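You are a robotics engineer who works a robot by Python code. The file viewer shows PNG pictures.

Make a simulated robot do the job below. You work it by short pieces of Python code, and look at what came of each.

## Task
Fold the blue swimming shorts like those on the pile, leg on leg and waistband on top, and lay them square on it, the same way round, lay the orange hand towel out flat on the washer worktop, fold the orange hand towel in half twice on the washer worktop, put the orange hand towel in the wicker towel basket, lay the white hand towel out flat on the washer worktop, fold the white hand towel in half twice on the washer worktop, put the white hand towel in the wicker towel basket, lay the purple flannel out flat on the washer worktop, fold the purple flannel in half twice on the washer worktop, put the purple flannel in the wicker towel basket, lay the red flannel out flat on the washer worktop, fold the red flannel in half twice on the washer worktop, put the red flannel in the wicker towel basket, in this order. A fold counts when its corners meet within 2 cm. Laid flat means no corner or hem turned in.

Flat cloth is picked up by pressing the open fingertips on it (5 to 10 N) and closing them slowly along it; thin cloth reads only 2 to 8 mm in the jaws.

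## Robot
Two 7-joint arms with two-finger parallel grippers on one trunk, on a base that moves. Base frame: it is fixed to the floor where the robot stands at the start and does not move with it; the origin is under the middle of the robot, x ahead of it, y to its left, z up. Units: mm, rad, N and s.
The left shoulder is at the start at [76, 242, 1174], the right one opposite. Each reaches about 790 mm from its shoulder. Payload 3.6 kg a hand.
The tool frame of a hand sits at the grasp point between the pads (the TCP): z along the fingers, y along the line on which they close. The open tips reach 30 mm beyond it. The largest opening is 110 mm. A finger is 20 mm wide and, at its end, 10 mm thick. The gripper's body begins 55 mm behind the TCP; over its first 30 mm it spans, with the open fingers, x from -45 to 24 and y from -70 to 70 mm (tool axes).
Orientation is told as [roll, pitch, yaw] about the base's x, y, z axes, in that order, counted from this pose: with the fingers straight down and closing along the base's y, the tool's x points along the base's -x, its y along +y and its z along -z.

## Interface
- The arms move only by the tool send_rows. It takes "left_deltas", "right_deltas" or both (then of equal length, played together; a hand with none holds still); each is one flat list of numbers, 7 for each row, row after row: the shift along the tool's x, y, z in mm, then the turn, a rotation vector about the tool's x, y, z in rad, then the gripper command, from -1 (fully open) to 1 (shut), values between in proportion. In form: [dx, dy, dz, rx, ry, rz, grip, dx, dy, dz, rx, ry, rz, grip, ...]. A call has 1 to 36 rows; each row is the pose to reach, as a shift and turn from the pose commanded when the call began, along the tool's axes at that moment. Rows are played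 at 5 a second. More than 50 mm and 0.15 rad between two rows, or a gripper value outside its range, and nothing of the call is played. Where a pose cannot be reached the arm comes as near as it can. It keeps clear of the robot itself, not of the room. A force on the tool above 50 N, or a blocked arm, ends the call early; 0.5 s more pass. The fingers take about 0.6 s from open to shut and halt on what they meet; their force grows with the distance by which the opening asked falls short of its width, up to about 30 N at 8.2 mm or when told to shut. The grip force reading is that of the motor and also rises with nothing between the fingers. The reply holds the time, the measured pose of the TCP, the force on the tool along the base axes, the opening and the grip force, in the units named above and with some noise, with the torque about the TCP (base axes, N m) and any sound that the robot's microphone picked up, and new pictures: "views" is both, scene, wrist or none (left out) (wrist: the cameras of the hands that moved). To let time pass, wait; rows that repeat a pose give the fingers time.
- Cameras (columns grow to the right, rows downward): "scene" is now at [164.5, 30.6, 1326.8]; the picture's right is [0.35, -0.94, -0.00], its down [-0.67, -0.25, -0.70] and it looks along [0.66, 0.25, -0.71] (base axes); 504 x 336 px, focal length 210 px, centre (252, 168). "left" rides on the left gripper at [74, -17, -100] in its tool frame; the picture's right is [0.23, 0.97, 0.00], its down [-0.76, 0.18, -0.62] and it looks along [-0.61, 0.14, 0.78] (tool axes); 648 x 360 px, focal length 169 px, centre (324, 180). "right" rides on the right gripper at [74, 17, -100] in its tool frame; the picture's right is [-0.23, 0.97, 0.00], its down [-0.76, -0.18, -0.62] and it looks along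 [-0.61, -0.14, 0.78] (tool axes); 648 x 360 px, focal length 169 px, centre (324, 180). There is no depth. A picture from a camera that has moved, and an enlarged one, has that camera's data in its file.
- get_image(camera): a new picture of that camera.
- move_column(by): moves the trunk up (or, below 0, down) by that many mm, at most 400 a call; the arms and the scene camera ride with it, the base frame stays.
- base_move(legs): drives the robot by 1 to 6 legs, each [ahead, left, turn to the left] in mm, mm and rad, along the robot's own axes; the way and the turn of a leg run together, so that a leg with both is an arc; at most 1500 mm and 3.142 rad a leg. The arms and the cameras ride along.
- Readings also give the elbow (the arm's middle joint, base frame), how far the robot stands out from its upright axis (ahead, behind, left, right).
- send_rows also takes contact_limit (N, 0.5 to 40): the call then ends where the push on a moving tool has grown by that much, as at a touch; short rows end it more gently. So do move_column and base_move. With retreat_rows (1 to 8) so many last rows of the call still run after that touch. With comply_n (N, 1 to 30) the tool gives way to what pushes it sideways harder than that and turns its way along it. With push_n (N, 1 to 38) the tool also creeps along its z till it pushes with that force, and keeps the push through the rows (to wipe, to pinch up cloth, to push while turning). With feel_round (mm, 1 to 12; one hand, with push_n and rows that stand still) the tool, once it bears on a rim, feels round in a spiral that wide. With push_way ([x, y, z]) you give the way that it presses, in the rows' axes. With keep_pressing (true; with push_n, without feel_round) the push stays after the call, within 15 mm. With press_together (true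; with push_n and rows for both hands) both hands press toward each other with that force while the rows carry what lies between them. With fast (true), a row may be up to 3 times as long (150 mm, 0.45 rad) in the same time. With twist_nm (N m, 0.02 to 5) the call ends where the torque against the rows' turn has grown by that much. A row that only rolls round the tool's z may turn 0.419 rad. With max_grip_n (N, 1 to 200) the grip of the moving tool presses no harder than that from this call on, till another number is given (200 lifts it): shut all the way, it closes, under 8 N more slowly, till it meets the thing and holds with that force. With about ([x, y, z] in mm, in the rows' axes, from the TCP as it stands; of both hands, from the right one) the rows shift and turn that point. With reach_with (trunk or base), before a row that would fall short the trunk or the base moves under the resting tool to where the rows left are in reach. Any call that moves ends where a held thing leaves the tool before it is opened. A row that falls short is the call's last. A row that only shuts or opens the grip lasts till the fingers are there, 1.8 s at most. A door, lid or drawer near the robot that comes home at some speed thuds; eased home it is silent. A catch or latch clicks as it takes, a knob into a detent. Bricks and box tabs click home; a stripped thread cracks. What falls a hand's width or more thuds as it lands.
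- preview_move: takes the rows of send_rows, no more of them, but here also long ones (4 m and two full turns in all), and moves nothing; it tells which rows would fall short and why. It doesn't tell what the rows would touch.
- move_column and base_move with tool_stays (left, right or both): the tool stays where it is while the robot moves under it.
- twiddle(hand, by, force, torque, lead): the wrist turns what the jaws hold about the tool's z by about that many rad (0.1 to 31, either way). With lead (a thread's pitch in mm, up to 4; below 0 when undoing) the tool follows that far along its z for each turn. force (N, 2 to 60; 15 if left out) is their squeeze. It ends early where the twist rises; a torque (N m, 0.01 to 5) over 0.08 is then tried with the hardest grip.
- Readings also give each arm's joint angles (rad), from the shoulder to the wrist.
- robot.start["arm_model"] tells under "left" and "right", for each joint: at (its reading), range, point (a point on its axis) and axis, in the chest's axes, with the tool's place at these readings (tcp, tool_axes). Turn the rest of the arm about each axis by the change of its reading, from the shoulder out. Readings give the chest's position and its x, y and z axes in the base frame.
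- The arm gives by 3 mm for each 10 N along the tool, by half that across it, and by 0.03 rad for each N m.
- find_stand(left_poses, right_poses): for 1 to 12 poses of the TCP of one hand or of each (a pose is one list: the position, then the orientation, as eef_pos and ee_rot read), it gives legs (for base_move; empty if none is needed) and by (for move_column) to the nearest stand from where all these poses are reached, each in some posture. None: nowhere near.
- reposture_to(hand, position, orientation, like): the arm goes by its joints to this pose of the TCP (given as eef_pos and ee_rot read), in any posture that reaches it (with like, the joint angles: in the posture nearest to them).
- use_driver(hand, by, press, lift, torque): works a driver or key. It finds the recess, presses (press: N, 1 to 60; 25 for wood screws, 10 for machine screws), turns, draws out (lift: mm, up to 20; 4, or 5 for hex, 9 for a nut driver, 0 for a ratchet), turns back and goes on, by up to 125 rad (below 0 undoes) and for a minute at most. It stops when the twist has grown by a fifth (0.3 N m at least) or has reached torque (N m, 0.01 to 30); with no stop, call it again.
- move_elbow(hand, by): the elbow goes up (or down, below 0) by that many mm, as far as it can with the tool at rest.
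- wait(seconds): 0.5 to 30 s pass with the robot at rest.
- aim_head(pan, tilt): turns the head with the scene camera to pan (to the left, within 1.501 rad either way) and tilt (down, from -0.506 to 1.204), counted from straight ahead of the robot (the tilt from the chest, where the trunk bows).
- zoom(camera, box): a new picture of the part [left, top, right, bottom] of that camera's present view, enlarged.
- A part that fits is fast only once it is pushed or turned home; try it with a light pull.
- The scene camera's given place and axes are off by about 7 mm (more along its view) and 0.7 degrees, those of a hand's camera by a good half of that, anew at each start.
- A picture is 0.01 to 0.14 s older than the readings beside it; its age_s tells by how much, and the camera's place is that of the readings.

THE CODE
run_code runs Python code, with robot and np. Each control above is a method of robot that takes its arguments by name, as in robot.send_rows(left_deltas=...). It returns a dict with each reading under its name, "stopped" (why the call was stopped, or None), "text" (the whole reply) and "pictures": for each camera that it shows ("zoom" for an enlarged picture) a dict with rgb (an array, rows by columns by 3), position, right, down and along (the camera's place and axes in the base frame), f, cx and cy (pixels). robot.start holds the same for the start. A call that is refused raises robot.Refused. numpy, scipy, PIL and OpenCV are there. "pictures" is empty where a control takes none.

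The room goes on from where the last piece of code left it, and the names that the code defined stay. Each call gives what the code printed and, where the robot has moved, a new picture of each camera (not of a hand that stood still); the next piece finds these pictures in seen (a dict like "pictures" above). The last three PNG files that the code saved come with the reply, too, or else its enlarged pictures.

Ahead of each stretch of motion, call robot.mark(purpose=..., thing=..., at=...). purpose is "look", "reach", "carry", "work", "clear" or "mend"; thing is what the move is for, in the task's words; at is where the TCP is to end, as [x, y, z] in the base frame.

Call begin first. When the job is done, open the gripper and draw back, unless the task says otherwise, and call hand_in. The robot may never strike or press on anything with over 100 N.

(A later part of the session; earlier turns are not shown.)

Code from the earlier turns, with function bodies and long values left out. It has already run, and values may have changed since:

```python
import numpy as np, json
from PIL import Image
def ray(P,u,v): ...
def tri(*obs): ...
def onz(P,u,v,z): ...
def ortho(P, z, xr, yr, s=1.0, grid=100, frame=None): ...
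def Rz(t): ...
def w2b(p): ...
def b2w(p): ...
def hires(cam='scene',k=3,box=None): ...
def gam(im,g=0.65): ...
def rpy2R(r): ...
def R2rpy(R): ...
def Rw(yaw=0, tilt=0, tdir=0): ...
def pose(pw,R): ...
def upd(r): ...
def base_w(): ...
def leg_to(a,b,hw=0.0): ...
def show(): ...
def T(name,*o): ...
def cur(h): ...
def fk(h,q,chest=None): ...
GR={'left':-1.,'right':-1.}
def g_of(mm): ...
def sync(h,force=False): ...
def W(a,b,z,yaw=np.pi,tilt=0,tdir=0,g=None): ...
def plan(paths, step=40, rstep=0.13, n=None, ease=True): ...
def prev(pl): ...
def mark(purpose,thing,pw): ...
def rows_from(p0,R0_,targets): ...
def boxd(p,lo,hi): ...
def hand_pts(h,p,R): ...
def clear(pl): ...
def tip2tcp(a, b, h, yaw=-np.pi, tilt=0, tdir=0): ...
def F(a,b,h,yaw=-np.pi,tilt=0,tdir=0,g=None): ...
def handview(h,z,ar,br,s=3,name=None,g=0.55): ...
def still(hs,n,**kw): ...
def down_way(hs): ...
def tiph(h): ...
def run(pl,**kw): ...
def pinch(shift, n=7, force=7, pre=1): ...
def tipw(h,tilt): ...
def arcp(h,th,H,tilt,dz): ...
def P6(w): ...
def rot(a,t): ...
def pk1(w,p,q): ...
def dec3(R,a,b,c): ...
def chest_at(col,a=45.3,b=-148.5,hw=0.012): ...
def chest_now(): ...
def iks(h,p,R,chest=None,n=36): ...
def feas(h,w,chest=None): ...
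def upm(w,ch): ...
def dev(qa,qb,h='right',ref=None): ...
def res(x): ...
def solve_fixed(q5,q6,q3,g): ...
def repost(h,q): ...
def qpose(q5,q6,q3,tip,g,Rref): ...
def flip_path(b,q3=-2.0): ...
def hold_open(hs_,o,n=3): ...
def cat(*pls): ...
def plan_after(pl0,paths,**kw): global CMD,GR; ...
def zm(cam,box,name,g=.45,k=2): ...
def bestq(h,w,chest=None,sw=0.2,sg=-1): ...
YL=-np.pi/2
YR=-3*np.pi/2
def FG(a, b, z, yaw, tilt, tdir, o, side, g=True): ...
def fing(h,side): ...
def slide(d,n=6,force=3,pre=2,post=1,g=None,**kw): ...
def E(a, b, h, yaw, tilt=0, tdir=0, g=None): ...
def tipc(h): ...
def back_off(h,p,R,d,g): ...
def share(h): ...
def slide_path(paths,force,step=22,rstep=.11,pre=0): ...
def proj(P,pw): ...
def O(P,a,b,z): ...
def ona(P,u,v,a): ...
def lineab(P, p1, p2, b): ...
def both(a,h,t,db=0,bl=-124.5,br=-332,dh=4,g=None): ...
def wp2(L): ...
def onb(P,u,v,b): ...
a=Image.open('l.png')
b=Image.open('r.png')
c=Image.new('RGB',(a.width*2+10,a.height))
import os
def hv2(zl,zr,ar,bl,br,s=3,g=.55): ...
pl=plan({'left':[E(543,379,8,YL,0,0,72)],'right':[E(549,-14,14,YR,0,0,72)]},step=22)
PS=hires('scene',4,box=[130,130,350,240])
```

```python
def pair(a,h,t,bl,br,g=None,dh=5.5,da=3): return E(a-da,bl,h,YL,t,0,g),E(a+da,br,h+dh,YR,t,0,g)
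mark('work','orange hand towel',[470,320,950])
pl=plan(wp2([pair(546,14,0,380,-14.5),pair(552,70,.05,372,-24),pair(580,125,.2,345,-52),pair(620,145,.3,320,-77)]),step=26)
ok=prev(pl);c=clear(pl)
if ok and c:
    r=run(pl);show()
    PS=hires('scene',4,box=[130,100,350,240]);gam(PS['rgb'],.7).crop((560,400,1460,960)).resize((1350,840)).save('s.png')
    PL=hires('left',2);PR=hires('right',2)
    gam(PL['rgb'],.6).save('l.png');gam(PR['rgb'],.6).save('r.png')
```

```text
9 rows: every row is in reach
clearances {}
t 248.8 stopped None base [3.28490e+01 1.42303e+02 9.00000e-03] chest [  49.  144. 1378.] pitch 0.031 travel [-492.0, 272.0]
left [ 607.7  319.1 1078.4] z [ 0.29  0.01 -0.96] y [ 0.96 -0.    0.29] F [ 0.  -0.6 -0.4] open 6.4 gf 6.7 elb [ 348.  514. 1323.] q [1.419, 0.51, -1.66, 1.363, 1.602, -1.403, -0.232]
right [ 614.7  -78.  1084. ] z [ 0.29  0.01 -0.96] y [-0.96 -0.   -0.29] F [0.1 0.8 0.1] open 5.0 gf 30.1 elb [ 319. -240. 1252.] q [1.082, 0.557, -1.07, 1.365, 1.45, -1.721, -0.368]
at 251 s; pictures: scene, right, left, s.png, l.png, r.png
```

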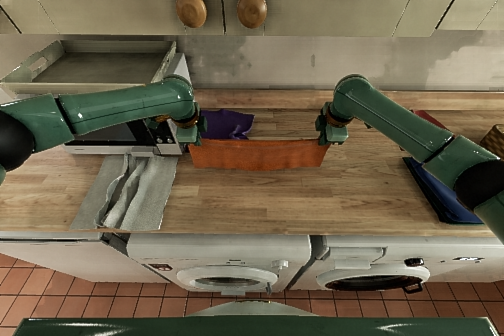

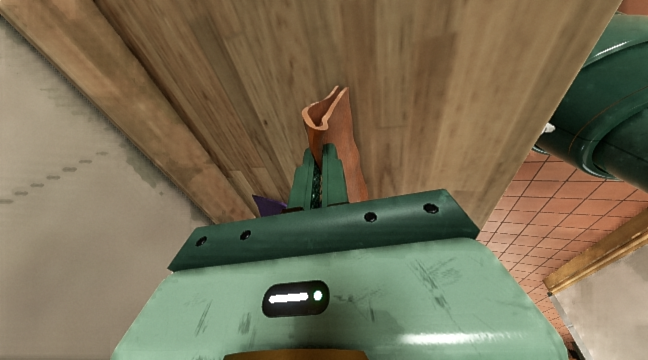

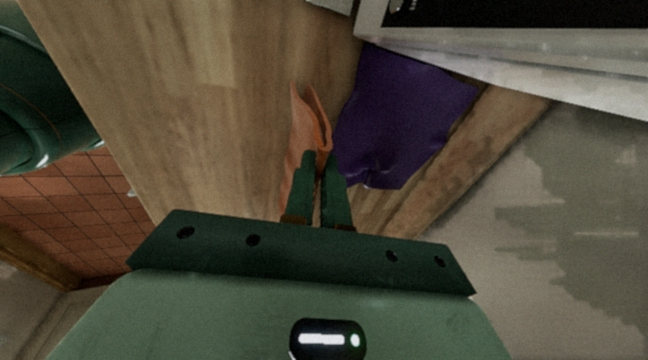

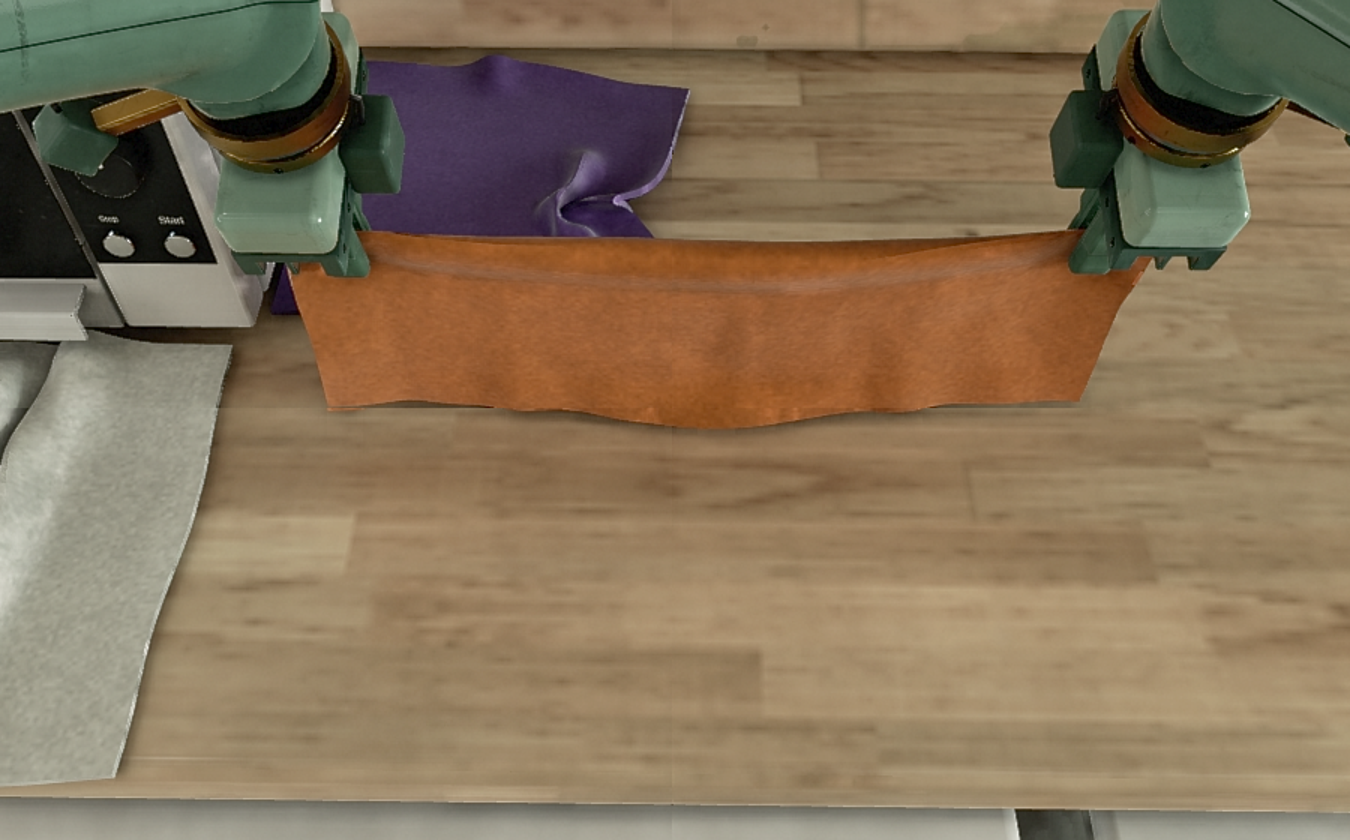

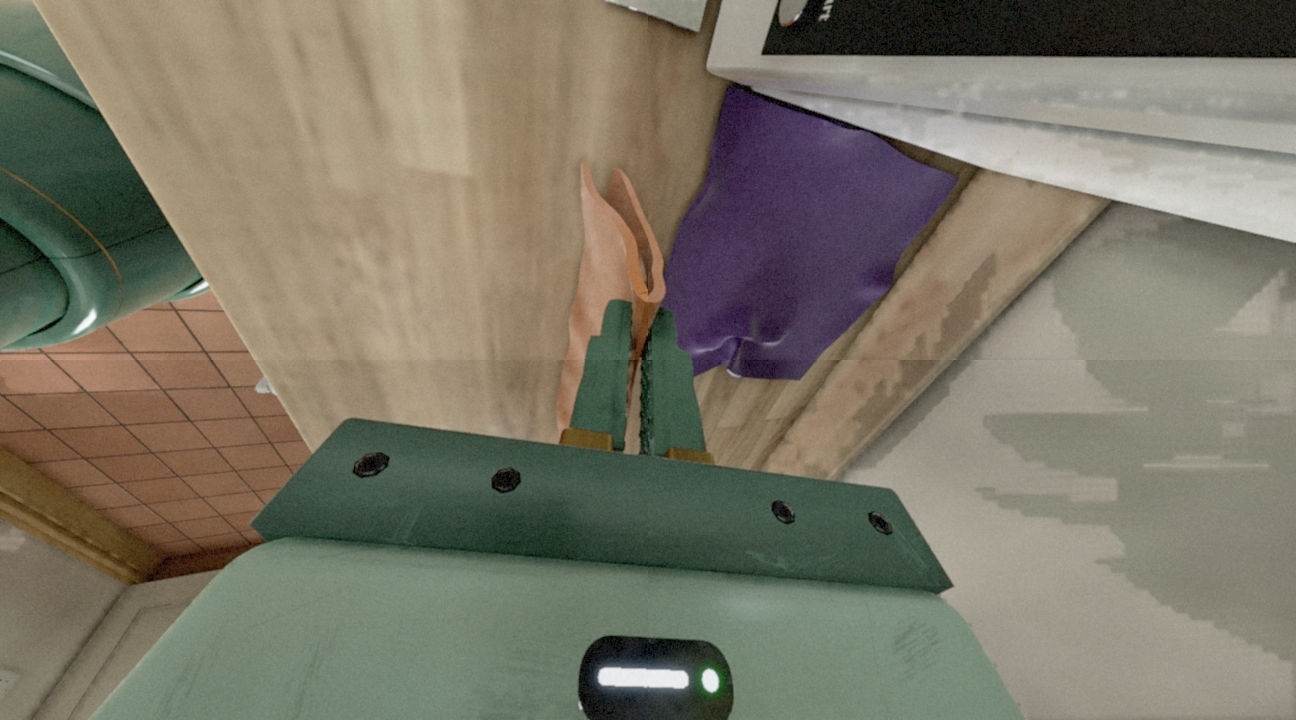

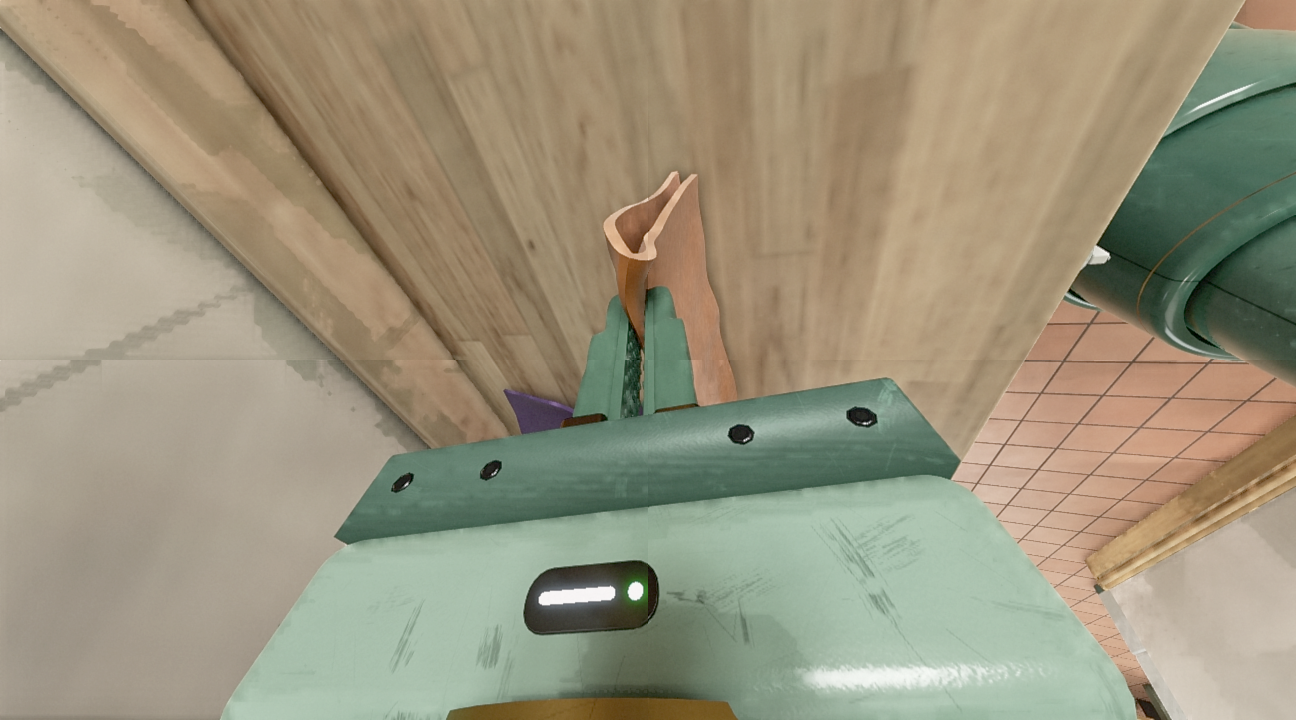

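```python
print(GR)
pl=plan(wp2([pair(632,160,.35,320,-77),pair(620,138,.42,320,-77),pair(588,106,.55,320,-77),pair(540,64,.75,320,-77),pair(500,36,.88,320,-77),pair(474,21,.92,320,-77)]),step=20)
ok=prev(pl);c=clear(pl)
if ok and c:
    r=run(pl);show()
    PS=hires('scene',4,box=[130,130,350,240])
    gam(ortho(PS,914,(350,750),(-200,500),2,frame=w2b,grid=50),.7).save('o.png')
    zm('left',[200,30,440,200],'l.png',.5,1.6);zm('right',[220,30,460,200],'r.png',.5,1.6)
```

```text
{'left': 1.0, 'right': 1.0}
15 rows: every row is in reach
clearances {('left', 'knobs'): 57, ('left', 'top'): 10, ('right', 'top'): 16}
t 254.3 stopped None base [3.29440e+01 1.42273e+02 9.00000e-03] chest [  49.  144. 1378.] pitch 0.031 travel [-492.0, 272.0]
left [447.2 319.8 946.9] z [ 0.8  -0.   -0.61] y [ 0.61 -0.    0.8 ] F [ 0.4 -1.4  0.1] open 6.4 gf 7.2 elb [ 249.  571. 1200.] q [0.857, 0.717, -1.824, 1.911, 0.148, -1.466, 0.707]
right [453.2 -76.7 951.4] z [ 0.8 -0.  -0.6] y [-0.6 -0.  -0.8] F [0.6 1.3 0. ] open 5.0 gf 30.3 elb [ 155. -308. 1161.] q [0.354, 0.822, -1.171, 1.936, -0.017, -1.201, 0.239]
at 254 s; pictures: scene, right, left, o.png, l.png, r.png
```

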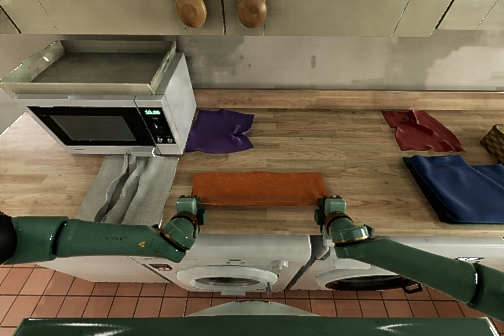

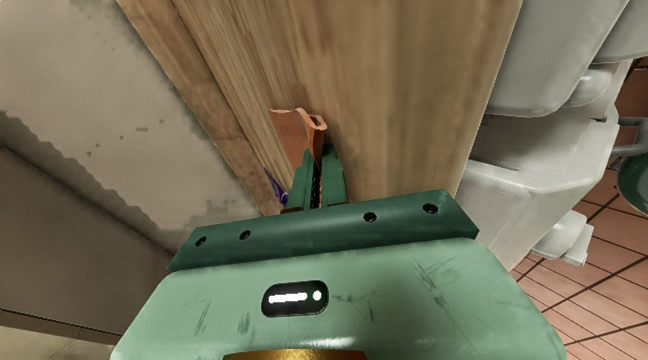

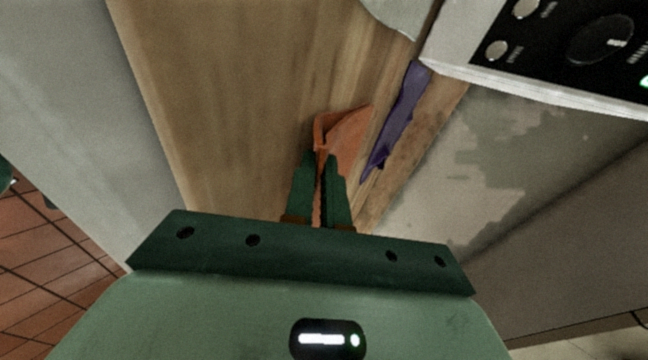

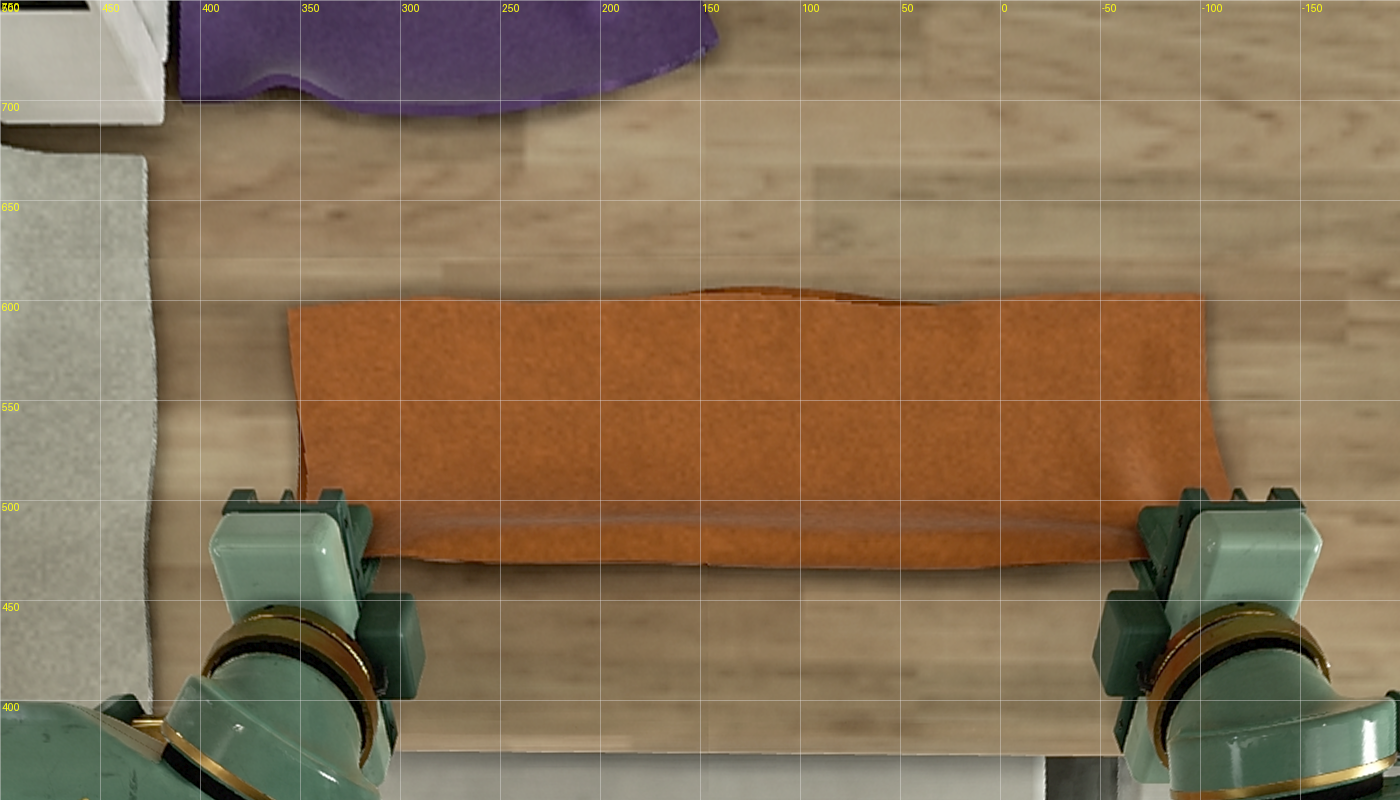

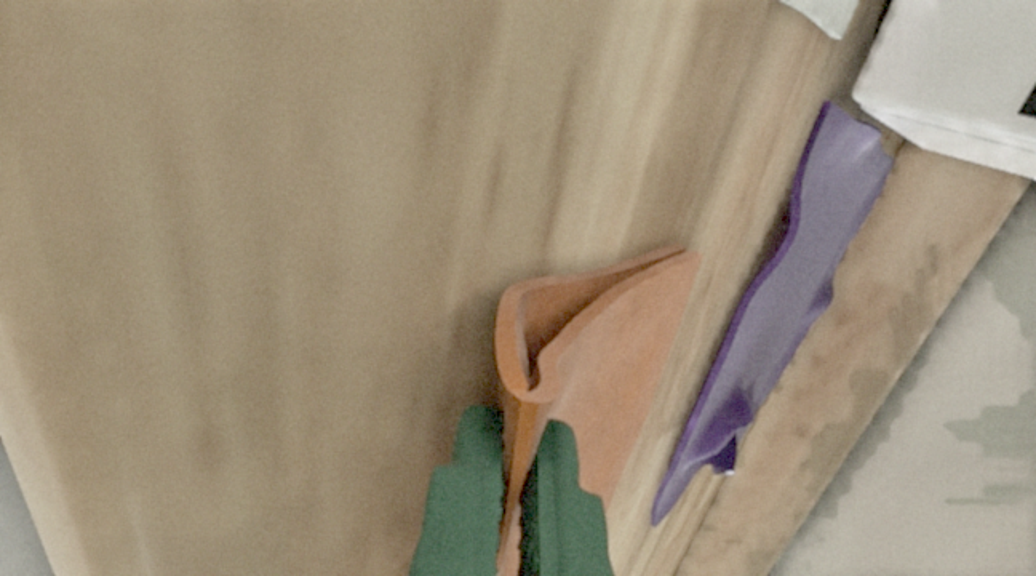

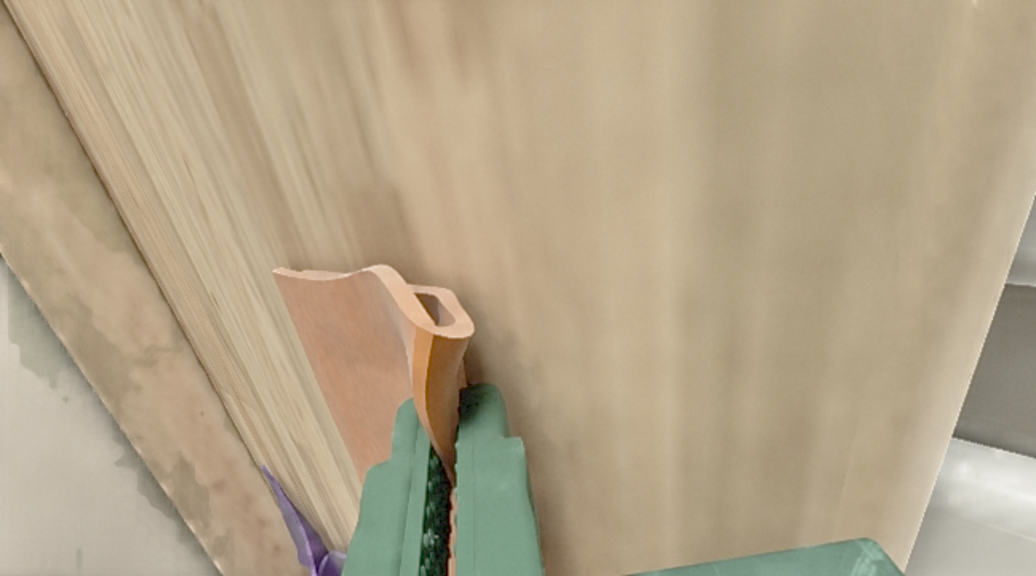

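```python
mark('clear','orange hand towel',[400,330,1010])
pl=plan(wp2([pair(473,23,.92,320,-77,22),pair(472,25,.92,320,-77,26),pair(452,31,.9,320,-77,26),pair(428,44,.85,320,-77,26)]),step=13,rstep=.05)
r=run(pl);show()
PS=hires('scene',4,box=[130,130,350,240])
gam(ortho(PS,916,(400,700),(-150,400),2.5,frame=w2b,grid=50),.7).save('o.png')
zm('left',[200,30,440,200],'l.png',.5,1.6);zm('right',[220,30,460,200],'r.png',.5,1.6)
```

```text
t 256.1 stopped None base [3.28490e+01 1.42303e+02 9.00000e-03] chest [  49.  144. 1378.] pitch 0.031 travel [-492.0, 272.0]
left [402.4 320.  970.9] z [ 0.76 -0.   -0.65] y [ 0.65 -0.    0.76] F [ 0.3 -0.5  0.3] open 25.4 gf 0.0 elb [ 234.  588. 1205.] q [0.831, 0.787, -1.812, 2.114, 0.248, -1.613, 0.702]
right [408.5 -76.7 976.6] z [ 0.75 -0.   -0.66] y [-0.66  0.   -0.75] F [0.5 0.2 0.2] open 26.3 gf 0.2 elb [ 139. -326. 1175.] q [0.304, 0.906, -1.164, 2.145, 0.112, -1.363, 0.25]
at 256 s; pictures: scene, right, left, o.png, l.png, r.png
```

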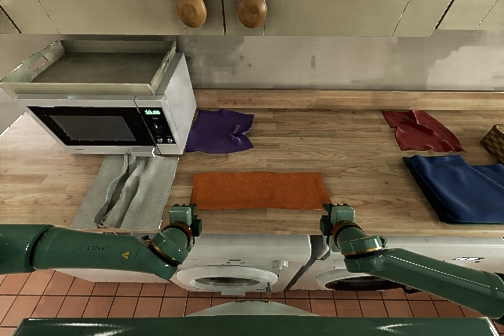

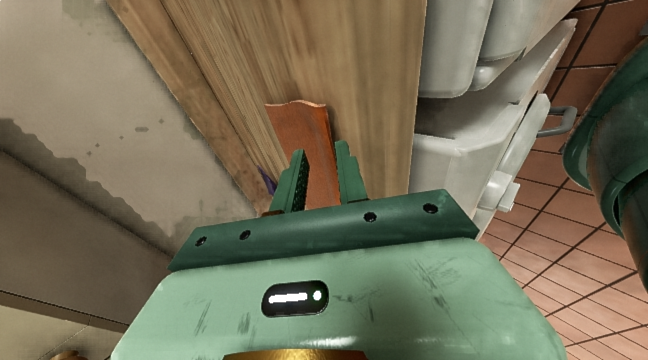

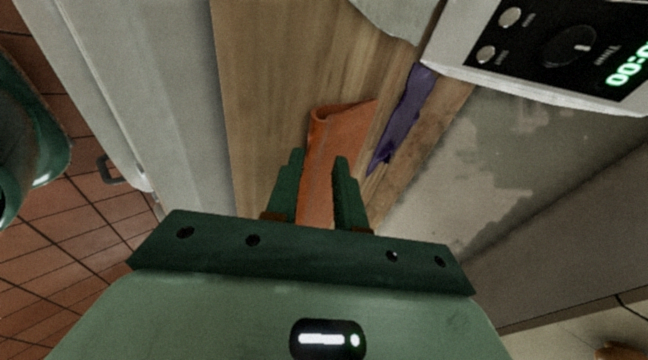

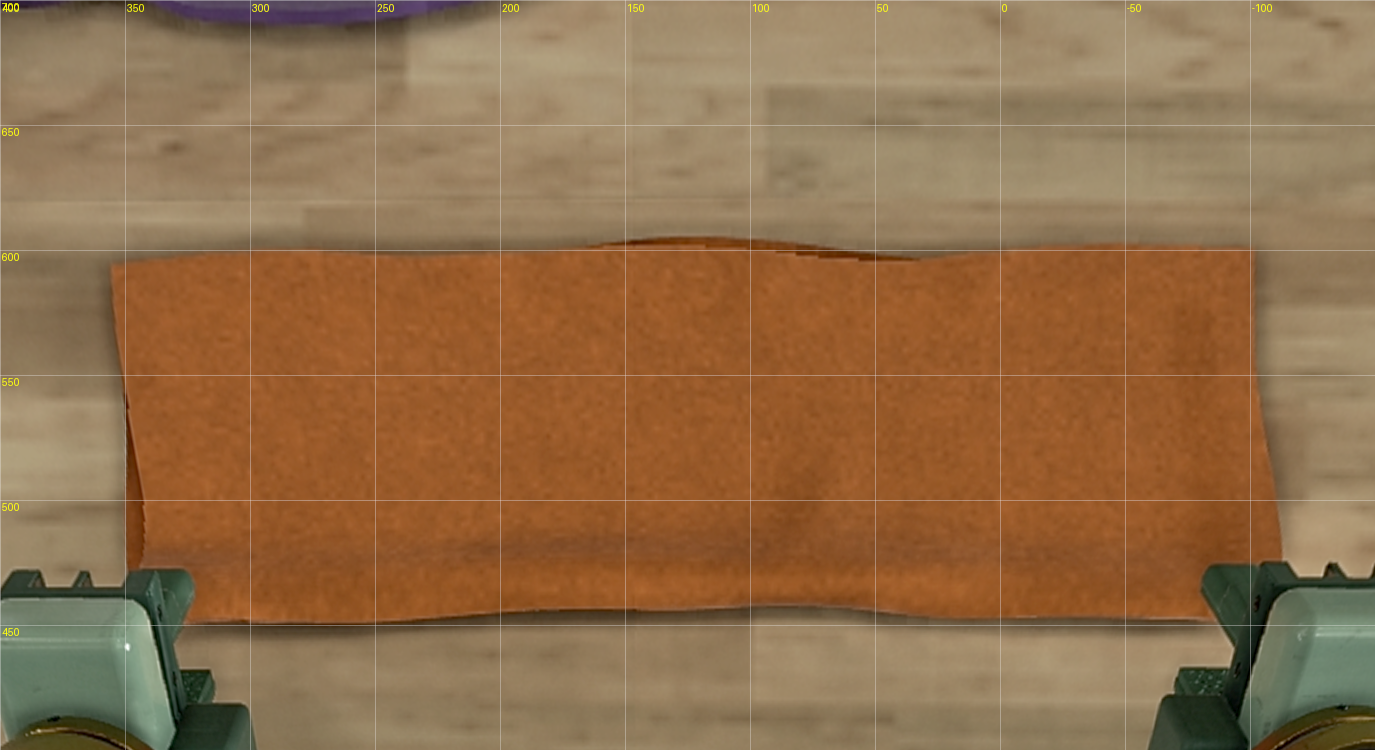

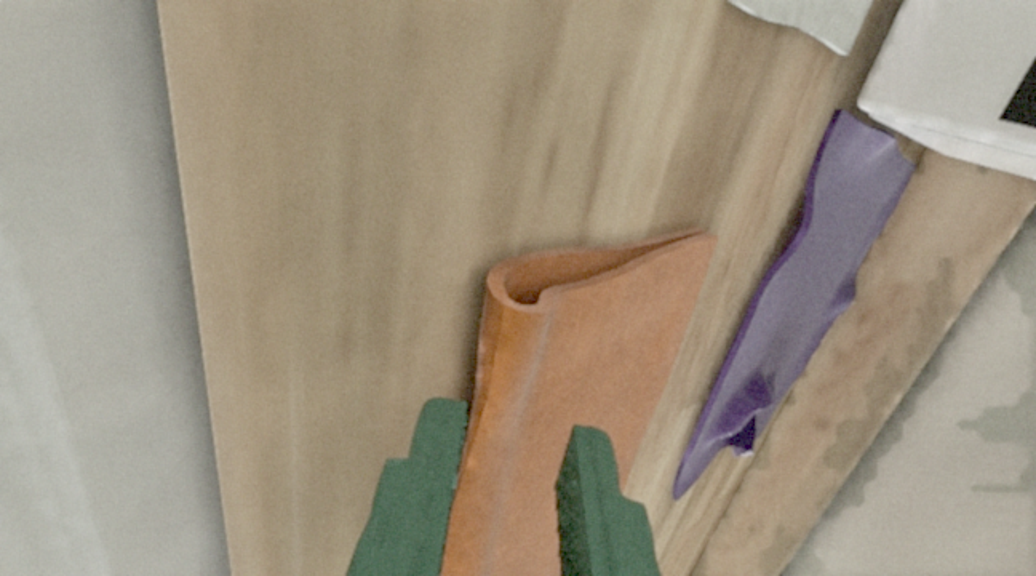

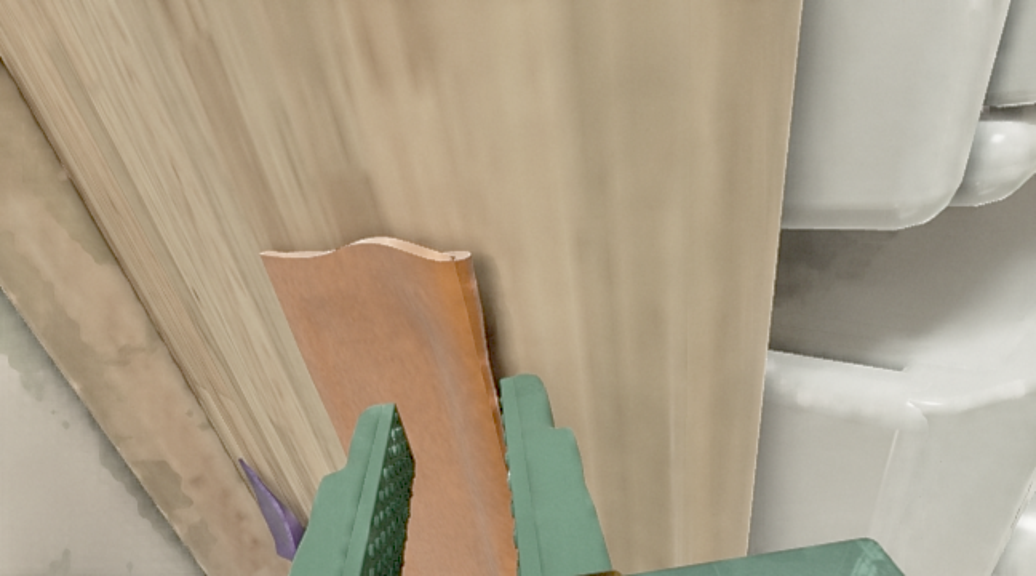

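```python
PI=np.pi
for w in (E(528,125,14,-PI),E(505,110,250,-PI,.1,PI/2),E(520,-60,28,-PI,.9,PI/2)): print(feas('right',w))
pl=plan({'left':[E(410,360,110,YL,.5,0,70),E(410,395,160,YL,.15,0,110),E(410,400,165,YL,.1,0,110)],
         'right':[E(450,-40,90,YR+.4,.55,0,50),E(515,100,65,-PI-.2,.08,0,76),E(528,125,36,-PI,0,0,78)]})
ok=prev(pl);c=clear(pl)
if ok and c:
    mark('reach','orange hand towel',[528,125,950])
    r=run(pl);show()
    PR=handview('right',922,(420,640),(-130,380),2.6,'r.png')
    PS=hires('scene',4,box=[130,130,350,240])
    gam(ortho(PS,916,(400,700),(-150,400),2.5,frame=w2b,grid=50),.7).save('o.png')
```

```text
| q6+1 sw ...####...#########...... best 0 m0.45 q[1.1, 0.0, -1.6, 0.9, -2.4, 1.5, 0.5] | q6-1 sw ...################...... best 0 m0.45 q[1.1, 0.0, -1.6, 0.9, 1.6, -1.5, -1.7]
 | q6+1 sw .........##########...... best 0 m0.73 q[1.6, 0.3, -1.6, 1.5, -2.1, 1.8, 0.6] | q6-1 sw ........###########...... best -10 m0.72 q[1.5, 0.3, -1.4, 1.5, 2.1, -2.0, -1.3]
 | q6+1 sw #..##############........ best -40 m0.92 q[0.7, 0.6, -0.7, 1.0, -1.8, 1.5, -0.6] | q6-1 sw ###########.....#........ best -100 m0.38 q[0.6, 0.1, 0.3, 1.0, 1.6, -2.2, -2.6]
16 rows: every row is in reach
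clearances {}
t 260.0 stopped None base [3.28490e+01 1.42303e+02 9.00000e-03] chest [  49.  144. 1378.] pitch 0.031 travel [-492.0, 272.0]
left [ 406.7  400.7 1101.9] z [ 0.1  -0.01 -0.99] y [ 0.99 -0.    0.1 ] F [ 0.  -0.2  0.2] open 108.3 gf 0.1 elb [ 238.  646. 1337.] q [1.375, 1.068, -1.616, 2.178, 1.745, -1.656, 0.063]
right [528.9 125.2 973.3] z [ 0.   -0.01 -1.  ] y [-0. -1.  0.] F [0.3 0.3 0.3] open 77.5 gf 0.1 elb [ 335.  -84. 1213.] q [1.021, 0.051, -1.285, 1.011, 1.492, -1.758, -1.679]
at 260 s; pictures: scene, right, left, r.png, o.png
```

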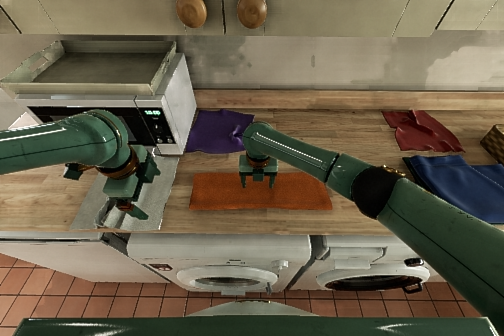

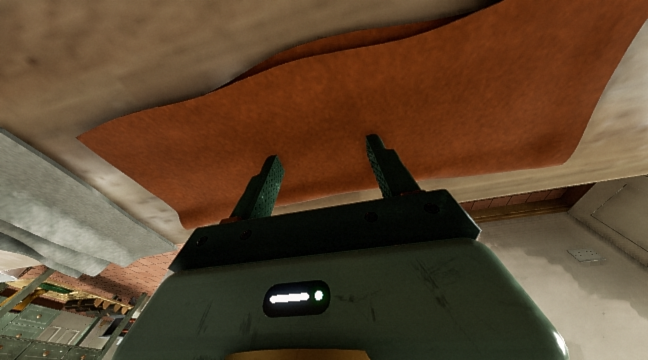

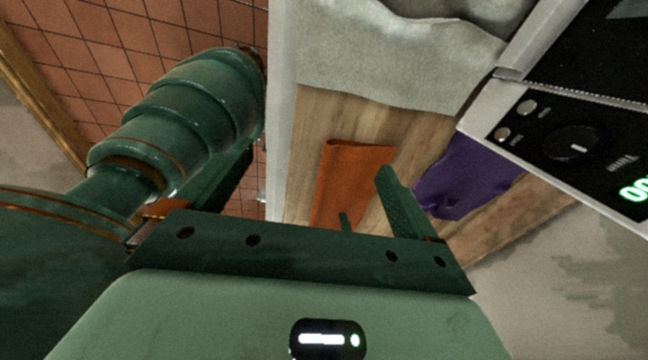

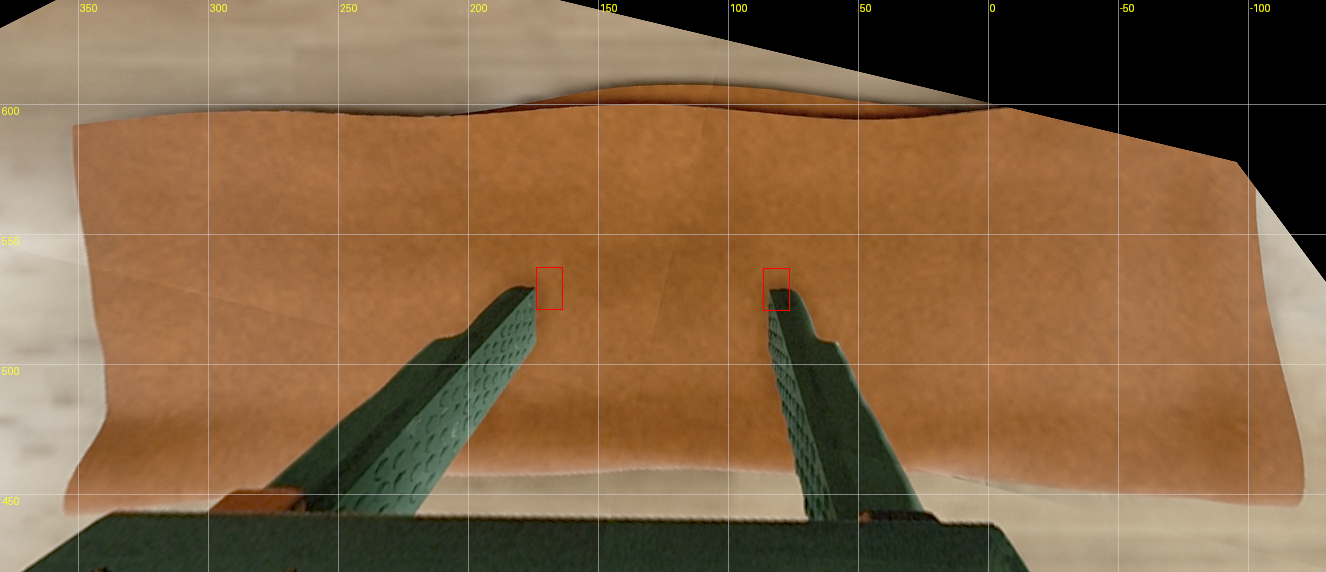

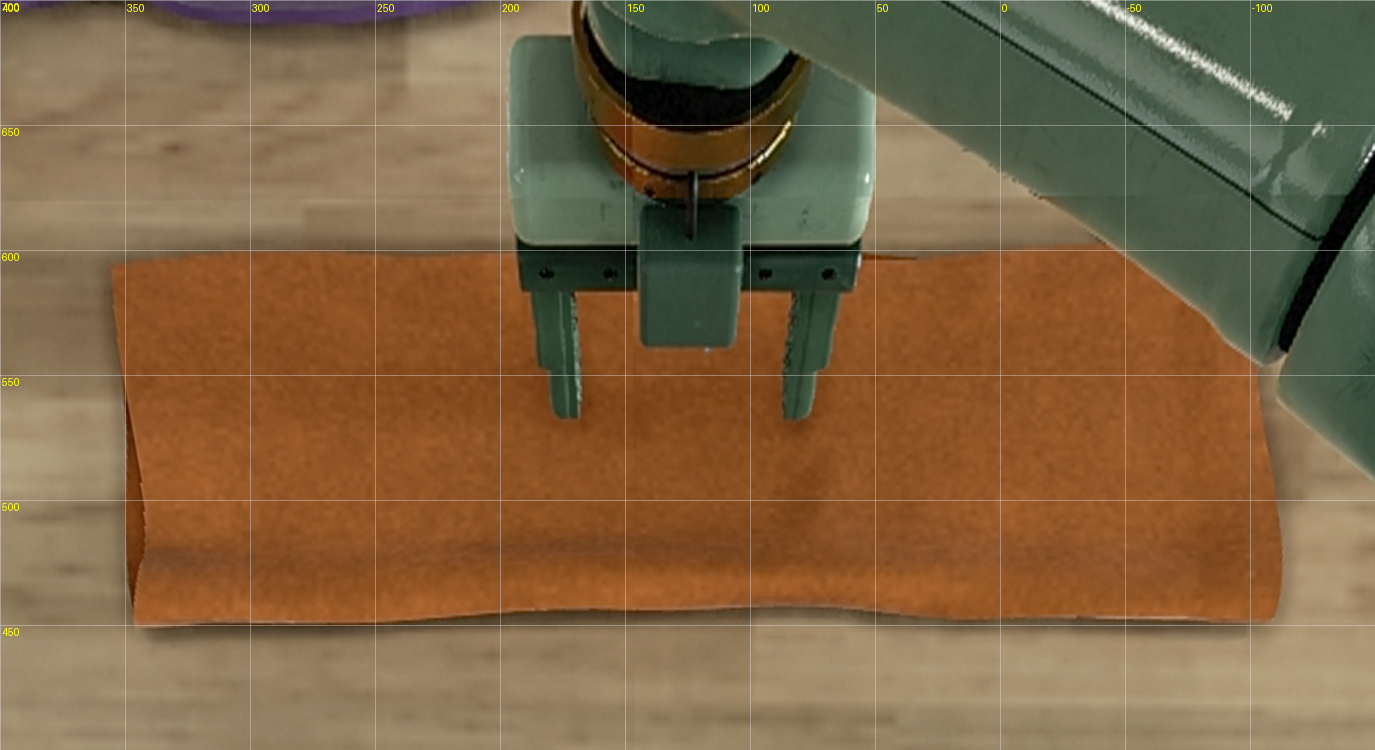

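```python
pl=plan({'right':[E(529,123.5,19,-PI,0,0,78)]},step=18)
r=run(pl)
r=run(still(['right'],3),push_n=8,push_way=down_way(['right']));print(tipc('right'),share('right'))
r=pinch({'right':(0,0)},n=6,force=8,pre=0);show();print(tipc('right'))
PR=hires('right',2);gam(PR['rgb'],.6).save('r.png')
PS=hires('scene',4,box=[130,130,350,240])
gam(ortho(PS,916,(400,700),(-150,400),2.5,frame=w2b,grid=50),.7).save('o.png')
```

```text
[530.2 123.7  13.4] (-11.6, 5.6)
t 265.0 stopped None base [3.28490e+01 1.42303e+02 9.00000e-03] chest [  48.  145. 1378.] pitch 0.030 travel [-492.0, 272.0]
left [ 405.9  400.9 1102. ] z [ 0.11 -0.01 -0.99] y [ 0.99 -0.    0.11] F [ 0.  -0.2  0.1] open 108.3 gf 0.1 elb [ 238.  646. 1337.] q [1.374, 1.068, -1.616, 2.178, 1.744, -1.656, 0.065]
right [530.4 124.6 951.8] z [ 0.01  0.   -1.  ] y [-0.01 -1.   -0.  ] F [-1.1  0.2  8.6] open 11.8 gf 29.5 elb [ 331.  -77. 1207.] q [0.995, 0.028, -1.288, 0.935, 1.435, -1.674, -1.752]
[530.7 124.6  13.8]
at 265 s; pictures: scene, right, r.png, o.png
```

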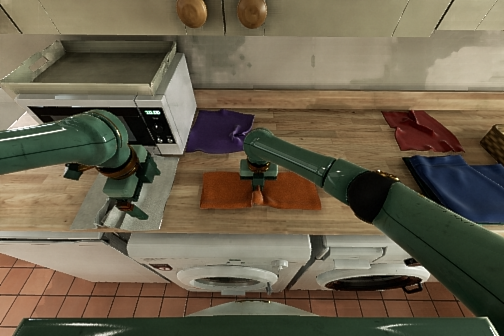

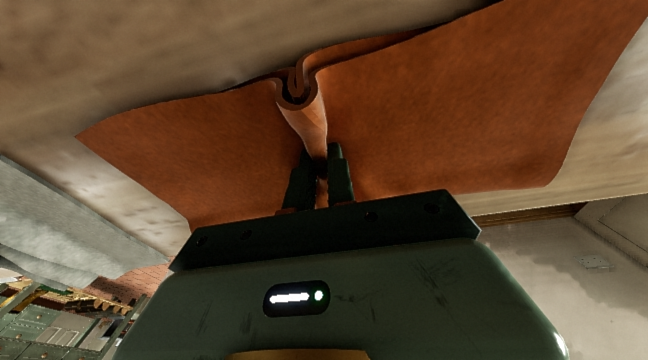

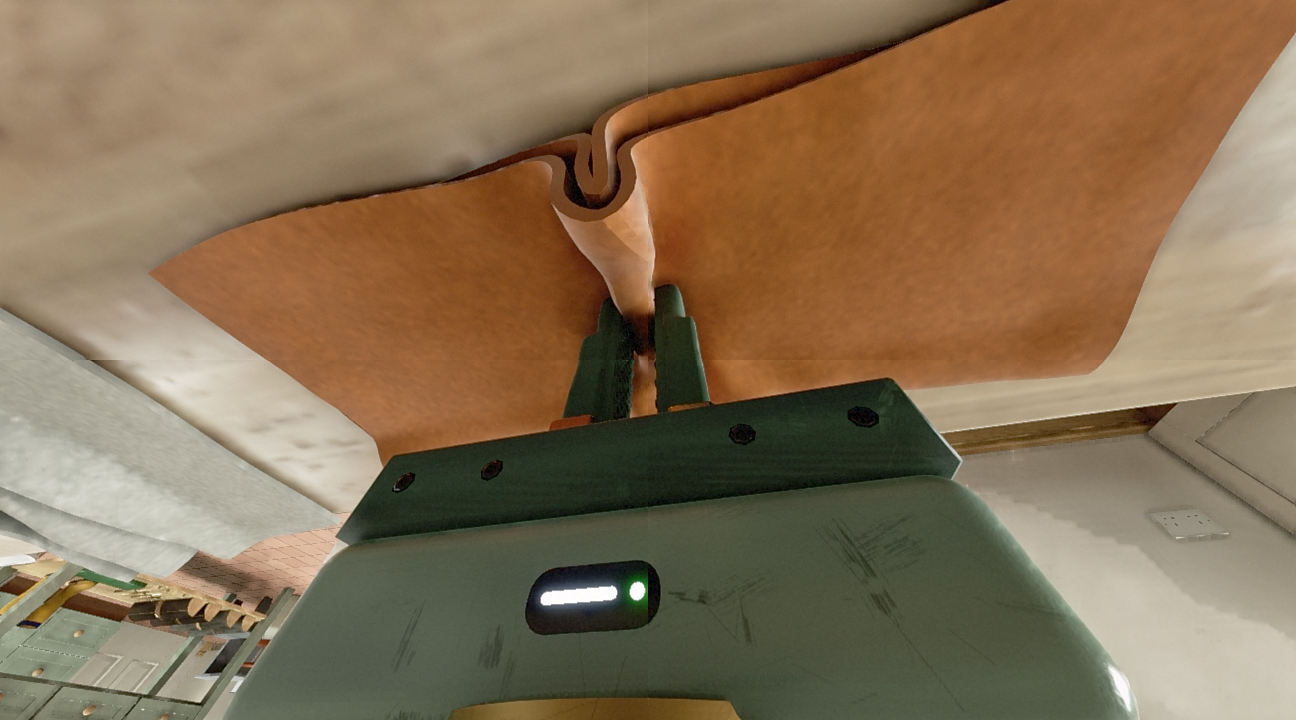

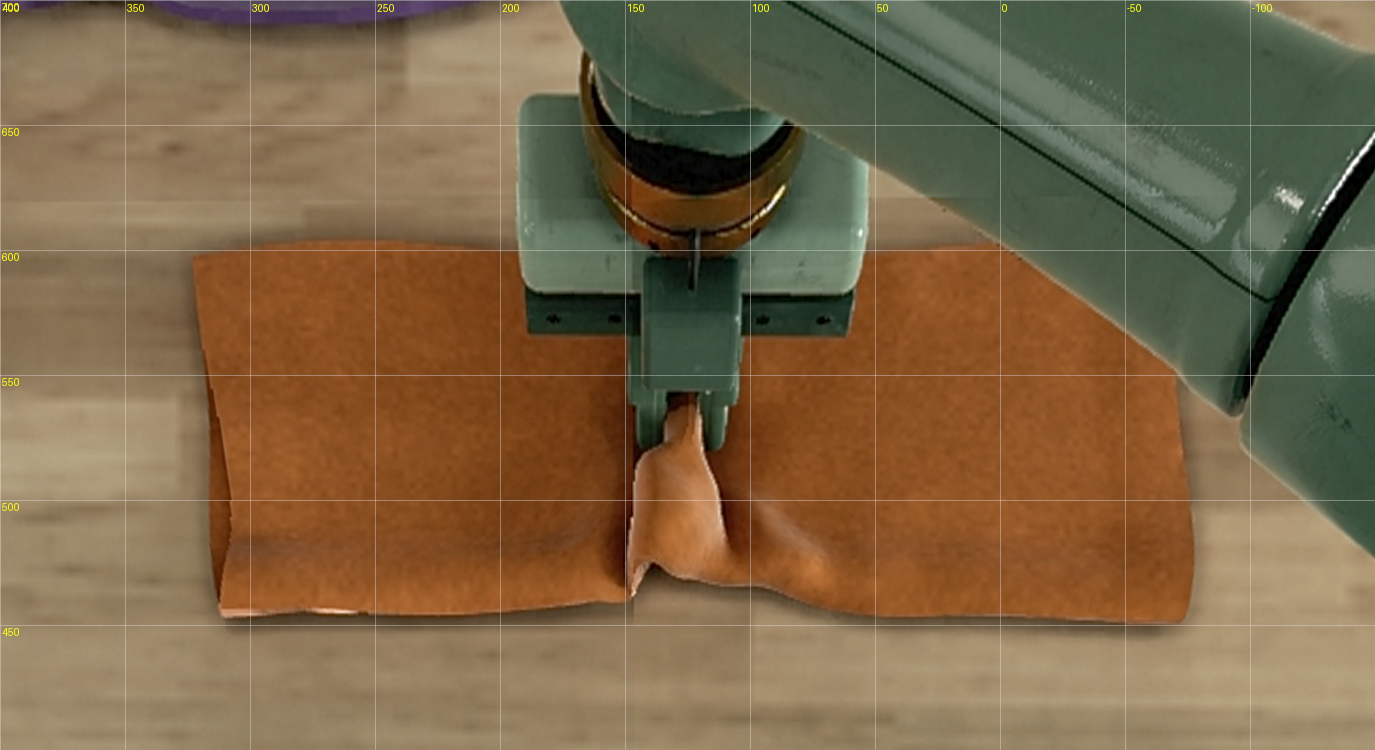

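```python
mark('work','orange hand towel',[450,-20,955])
pl=plan({'right':[E(530,124,90,-PI,0,0),E(535,118,190,-PI-.05,.02,0),E(570,70,240,-PI-.7,.2,0),E(660,-20,240,YR,.5,0)]},step=30)
ok=prev(pl);c=clear(pl)
if ok and c:
    r=run(pl);show()
    PS=hires('scene',4,box=[200,60,400,240]);gam(PS['rgb'],.7).crop((900,250,1600,900)).resize((1050,975)).save('s.png')
    PR=hires('right',2);gam(PR['rgb'],.6).save('r.png')
```

```text
20 rows: every row is in reach
clearances {('right', 'knobs'): 47, ('right', 'cupboard'): 27}
t 269.6 stopped None base [3.28490e+01 1.42303e+02 9.00000e-03] chest [  49.  145. 1378.] pitch 0.031 travel [-492.0, 272.0]
left [ 406.9  400.9 1101.9] z [ 0.1  -0.01 -0.99] y [ 0.99 -0.    0.1 ] F [ 0.2 -0.2 -0.1] open 108.3 gf 0.1 elb [ 238.  646. 1337.] q [1.374, 1.068, -1.616, 2.178, 1.744, -1.656, 0.065]
right [ 646.5  -19.3 1171.9] z [ 0.48 -0.01 -0.88] y [-0.88 -0.01 -0.48] F [ 0.3  0.3 -0.5] open 11.0 gf 26.8 elb [ 347. -215. 1295.] q [1.271, 0.475, -1.169, 1.417, 1.386, -1.721, -0.204]
at 271 s; pictures: scene, right, s.png, r.png
```

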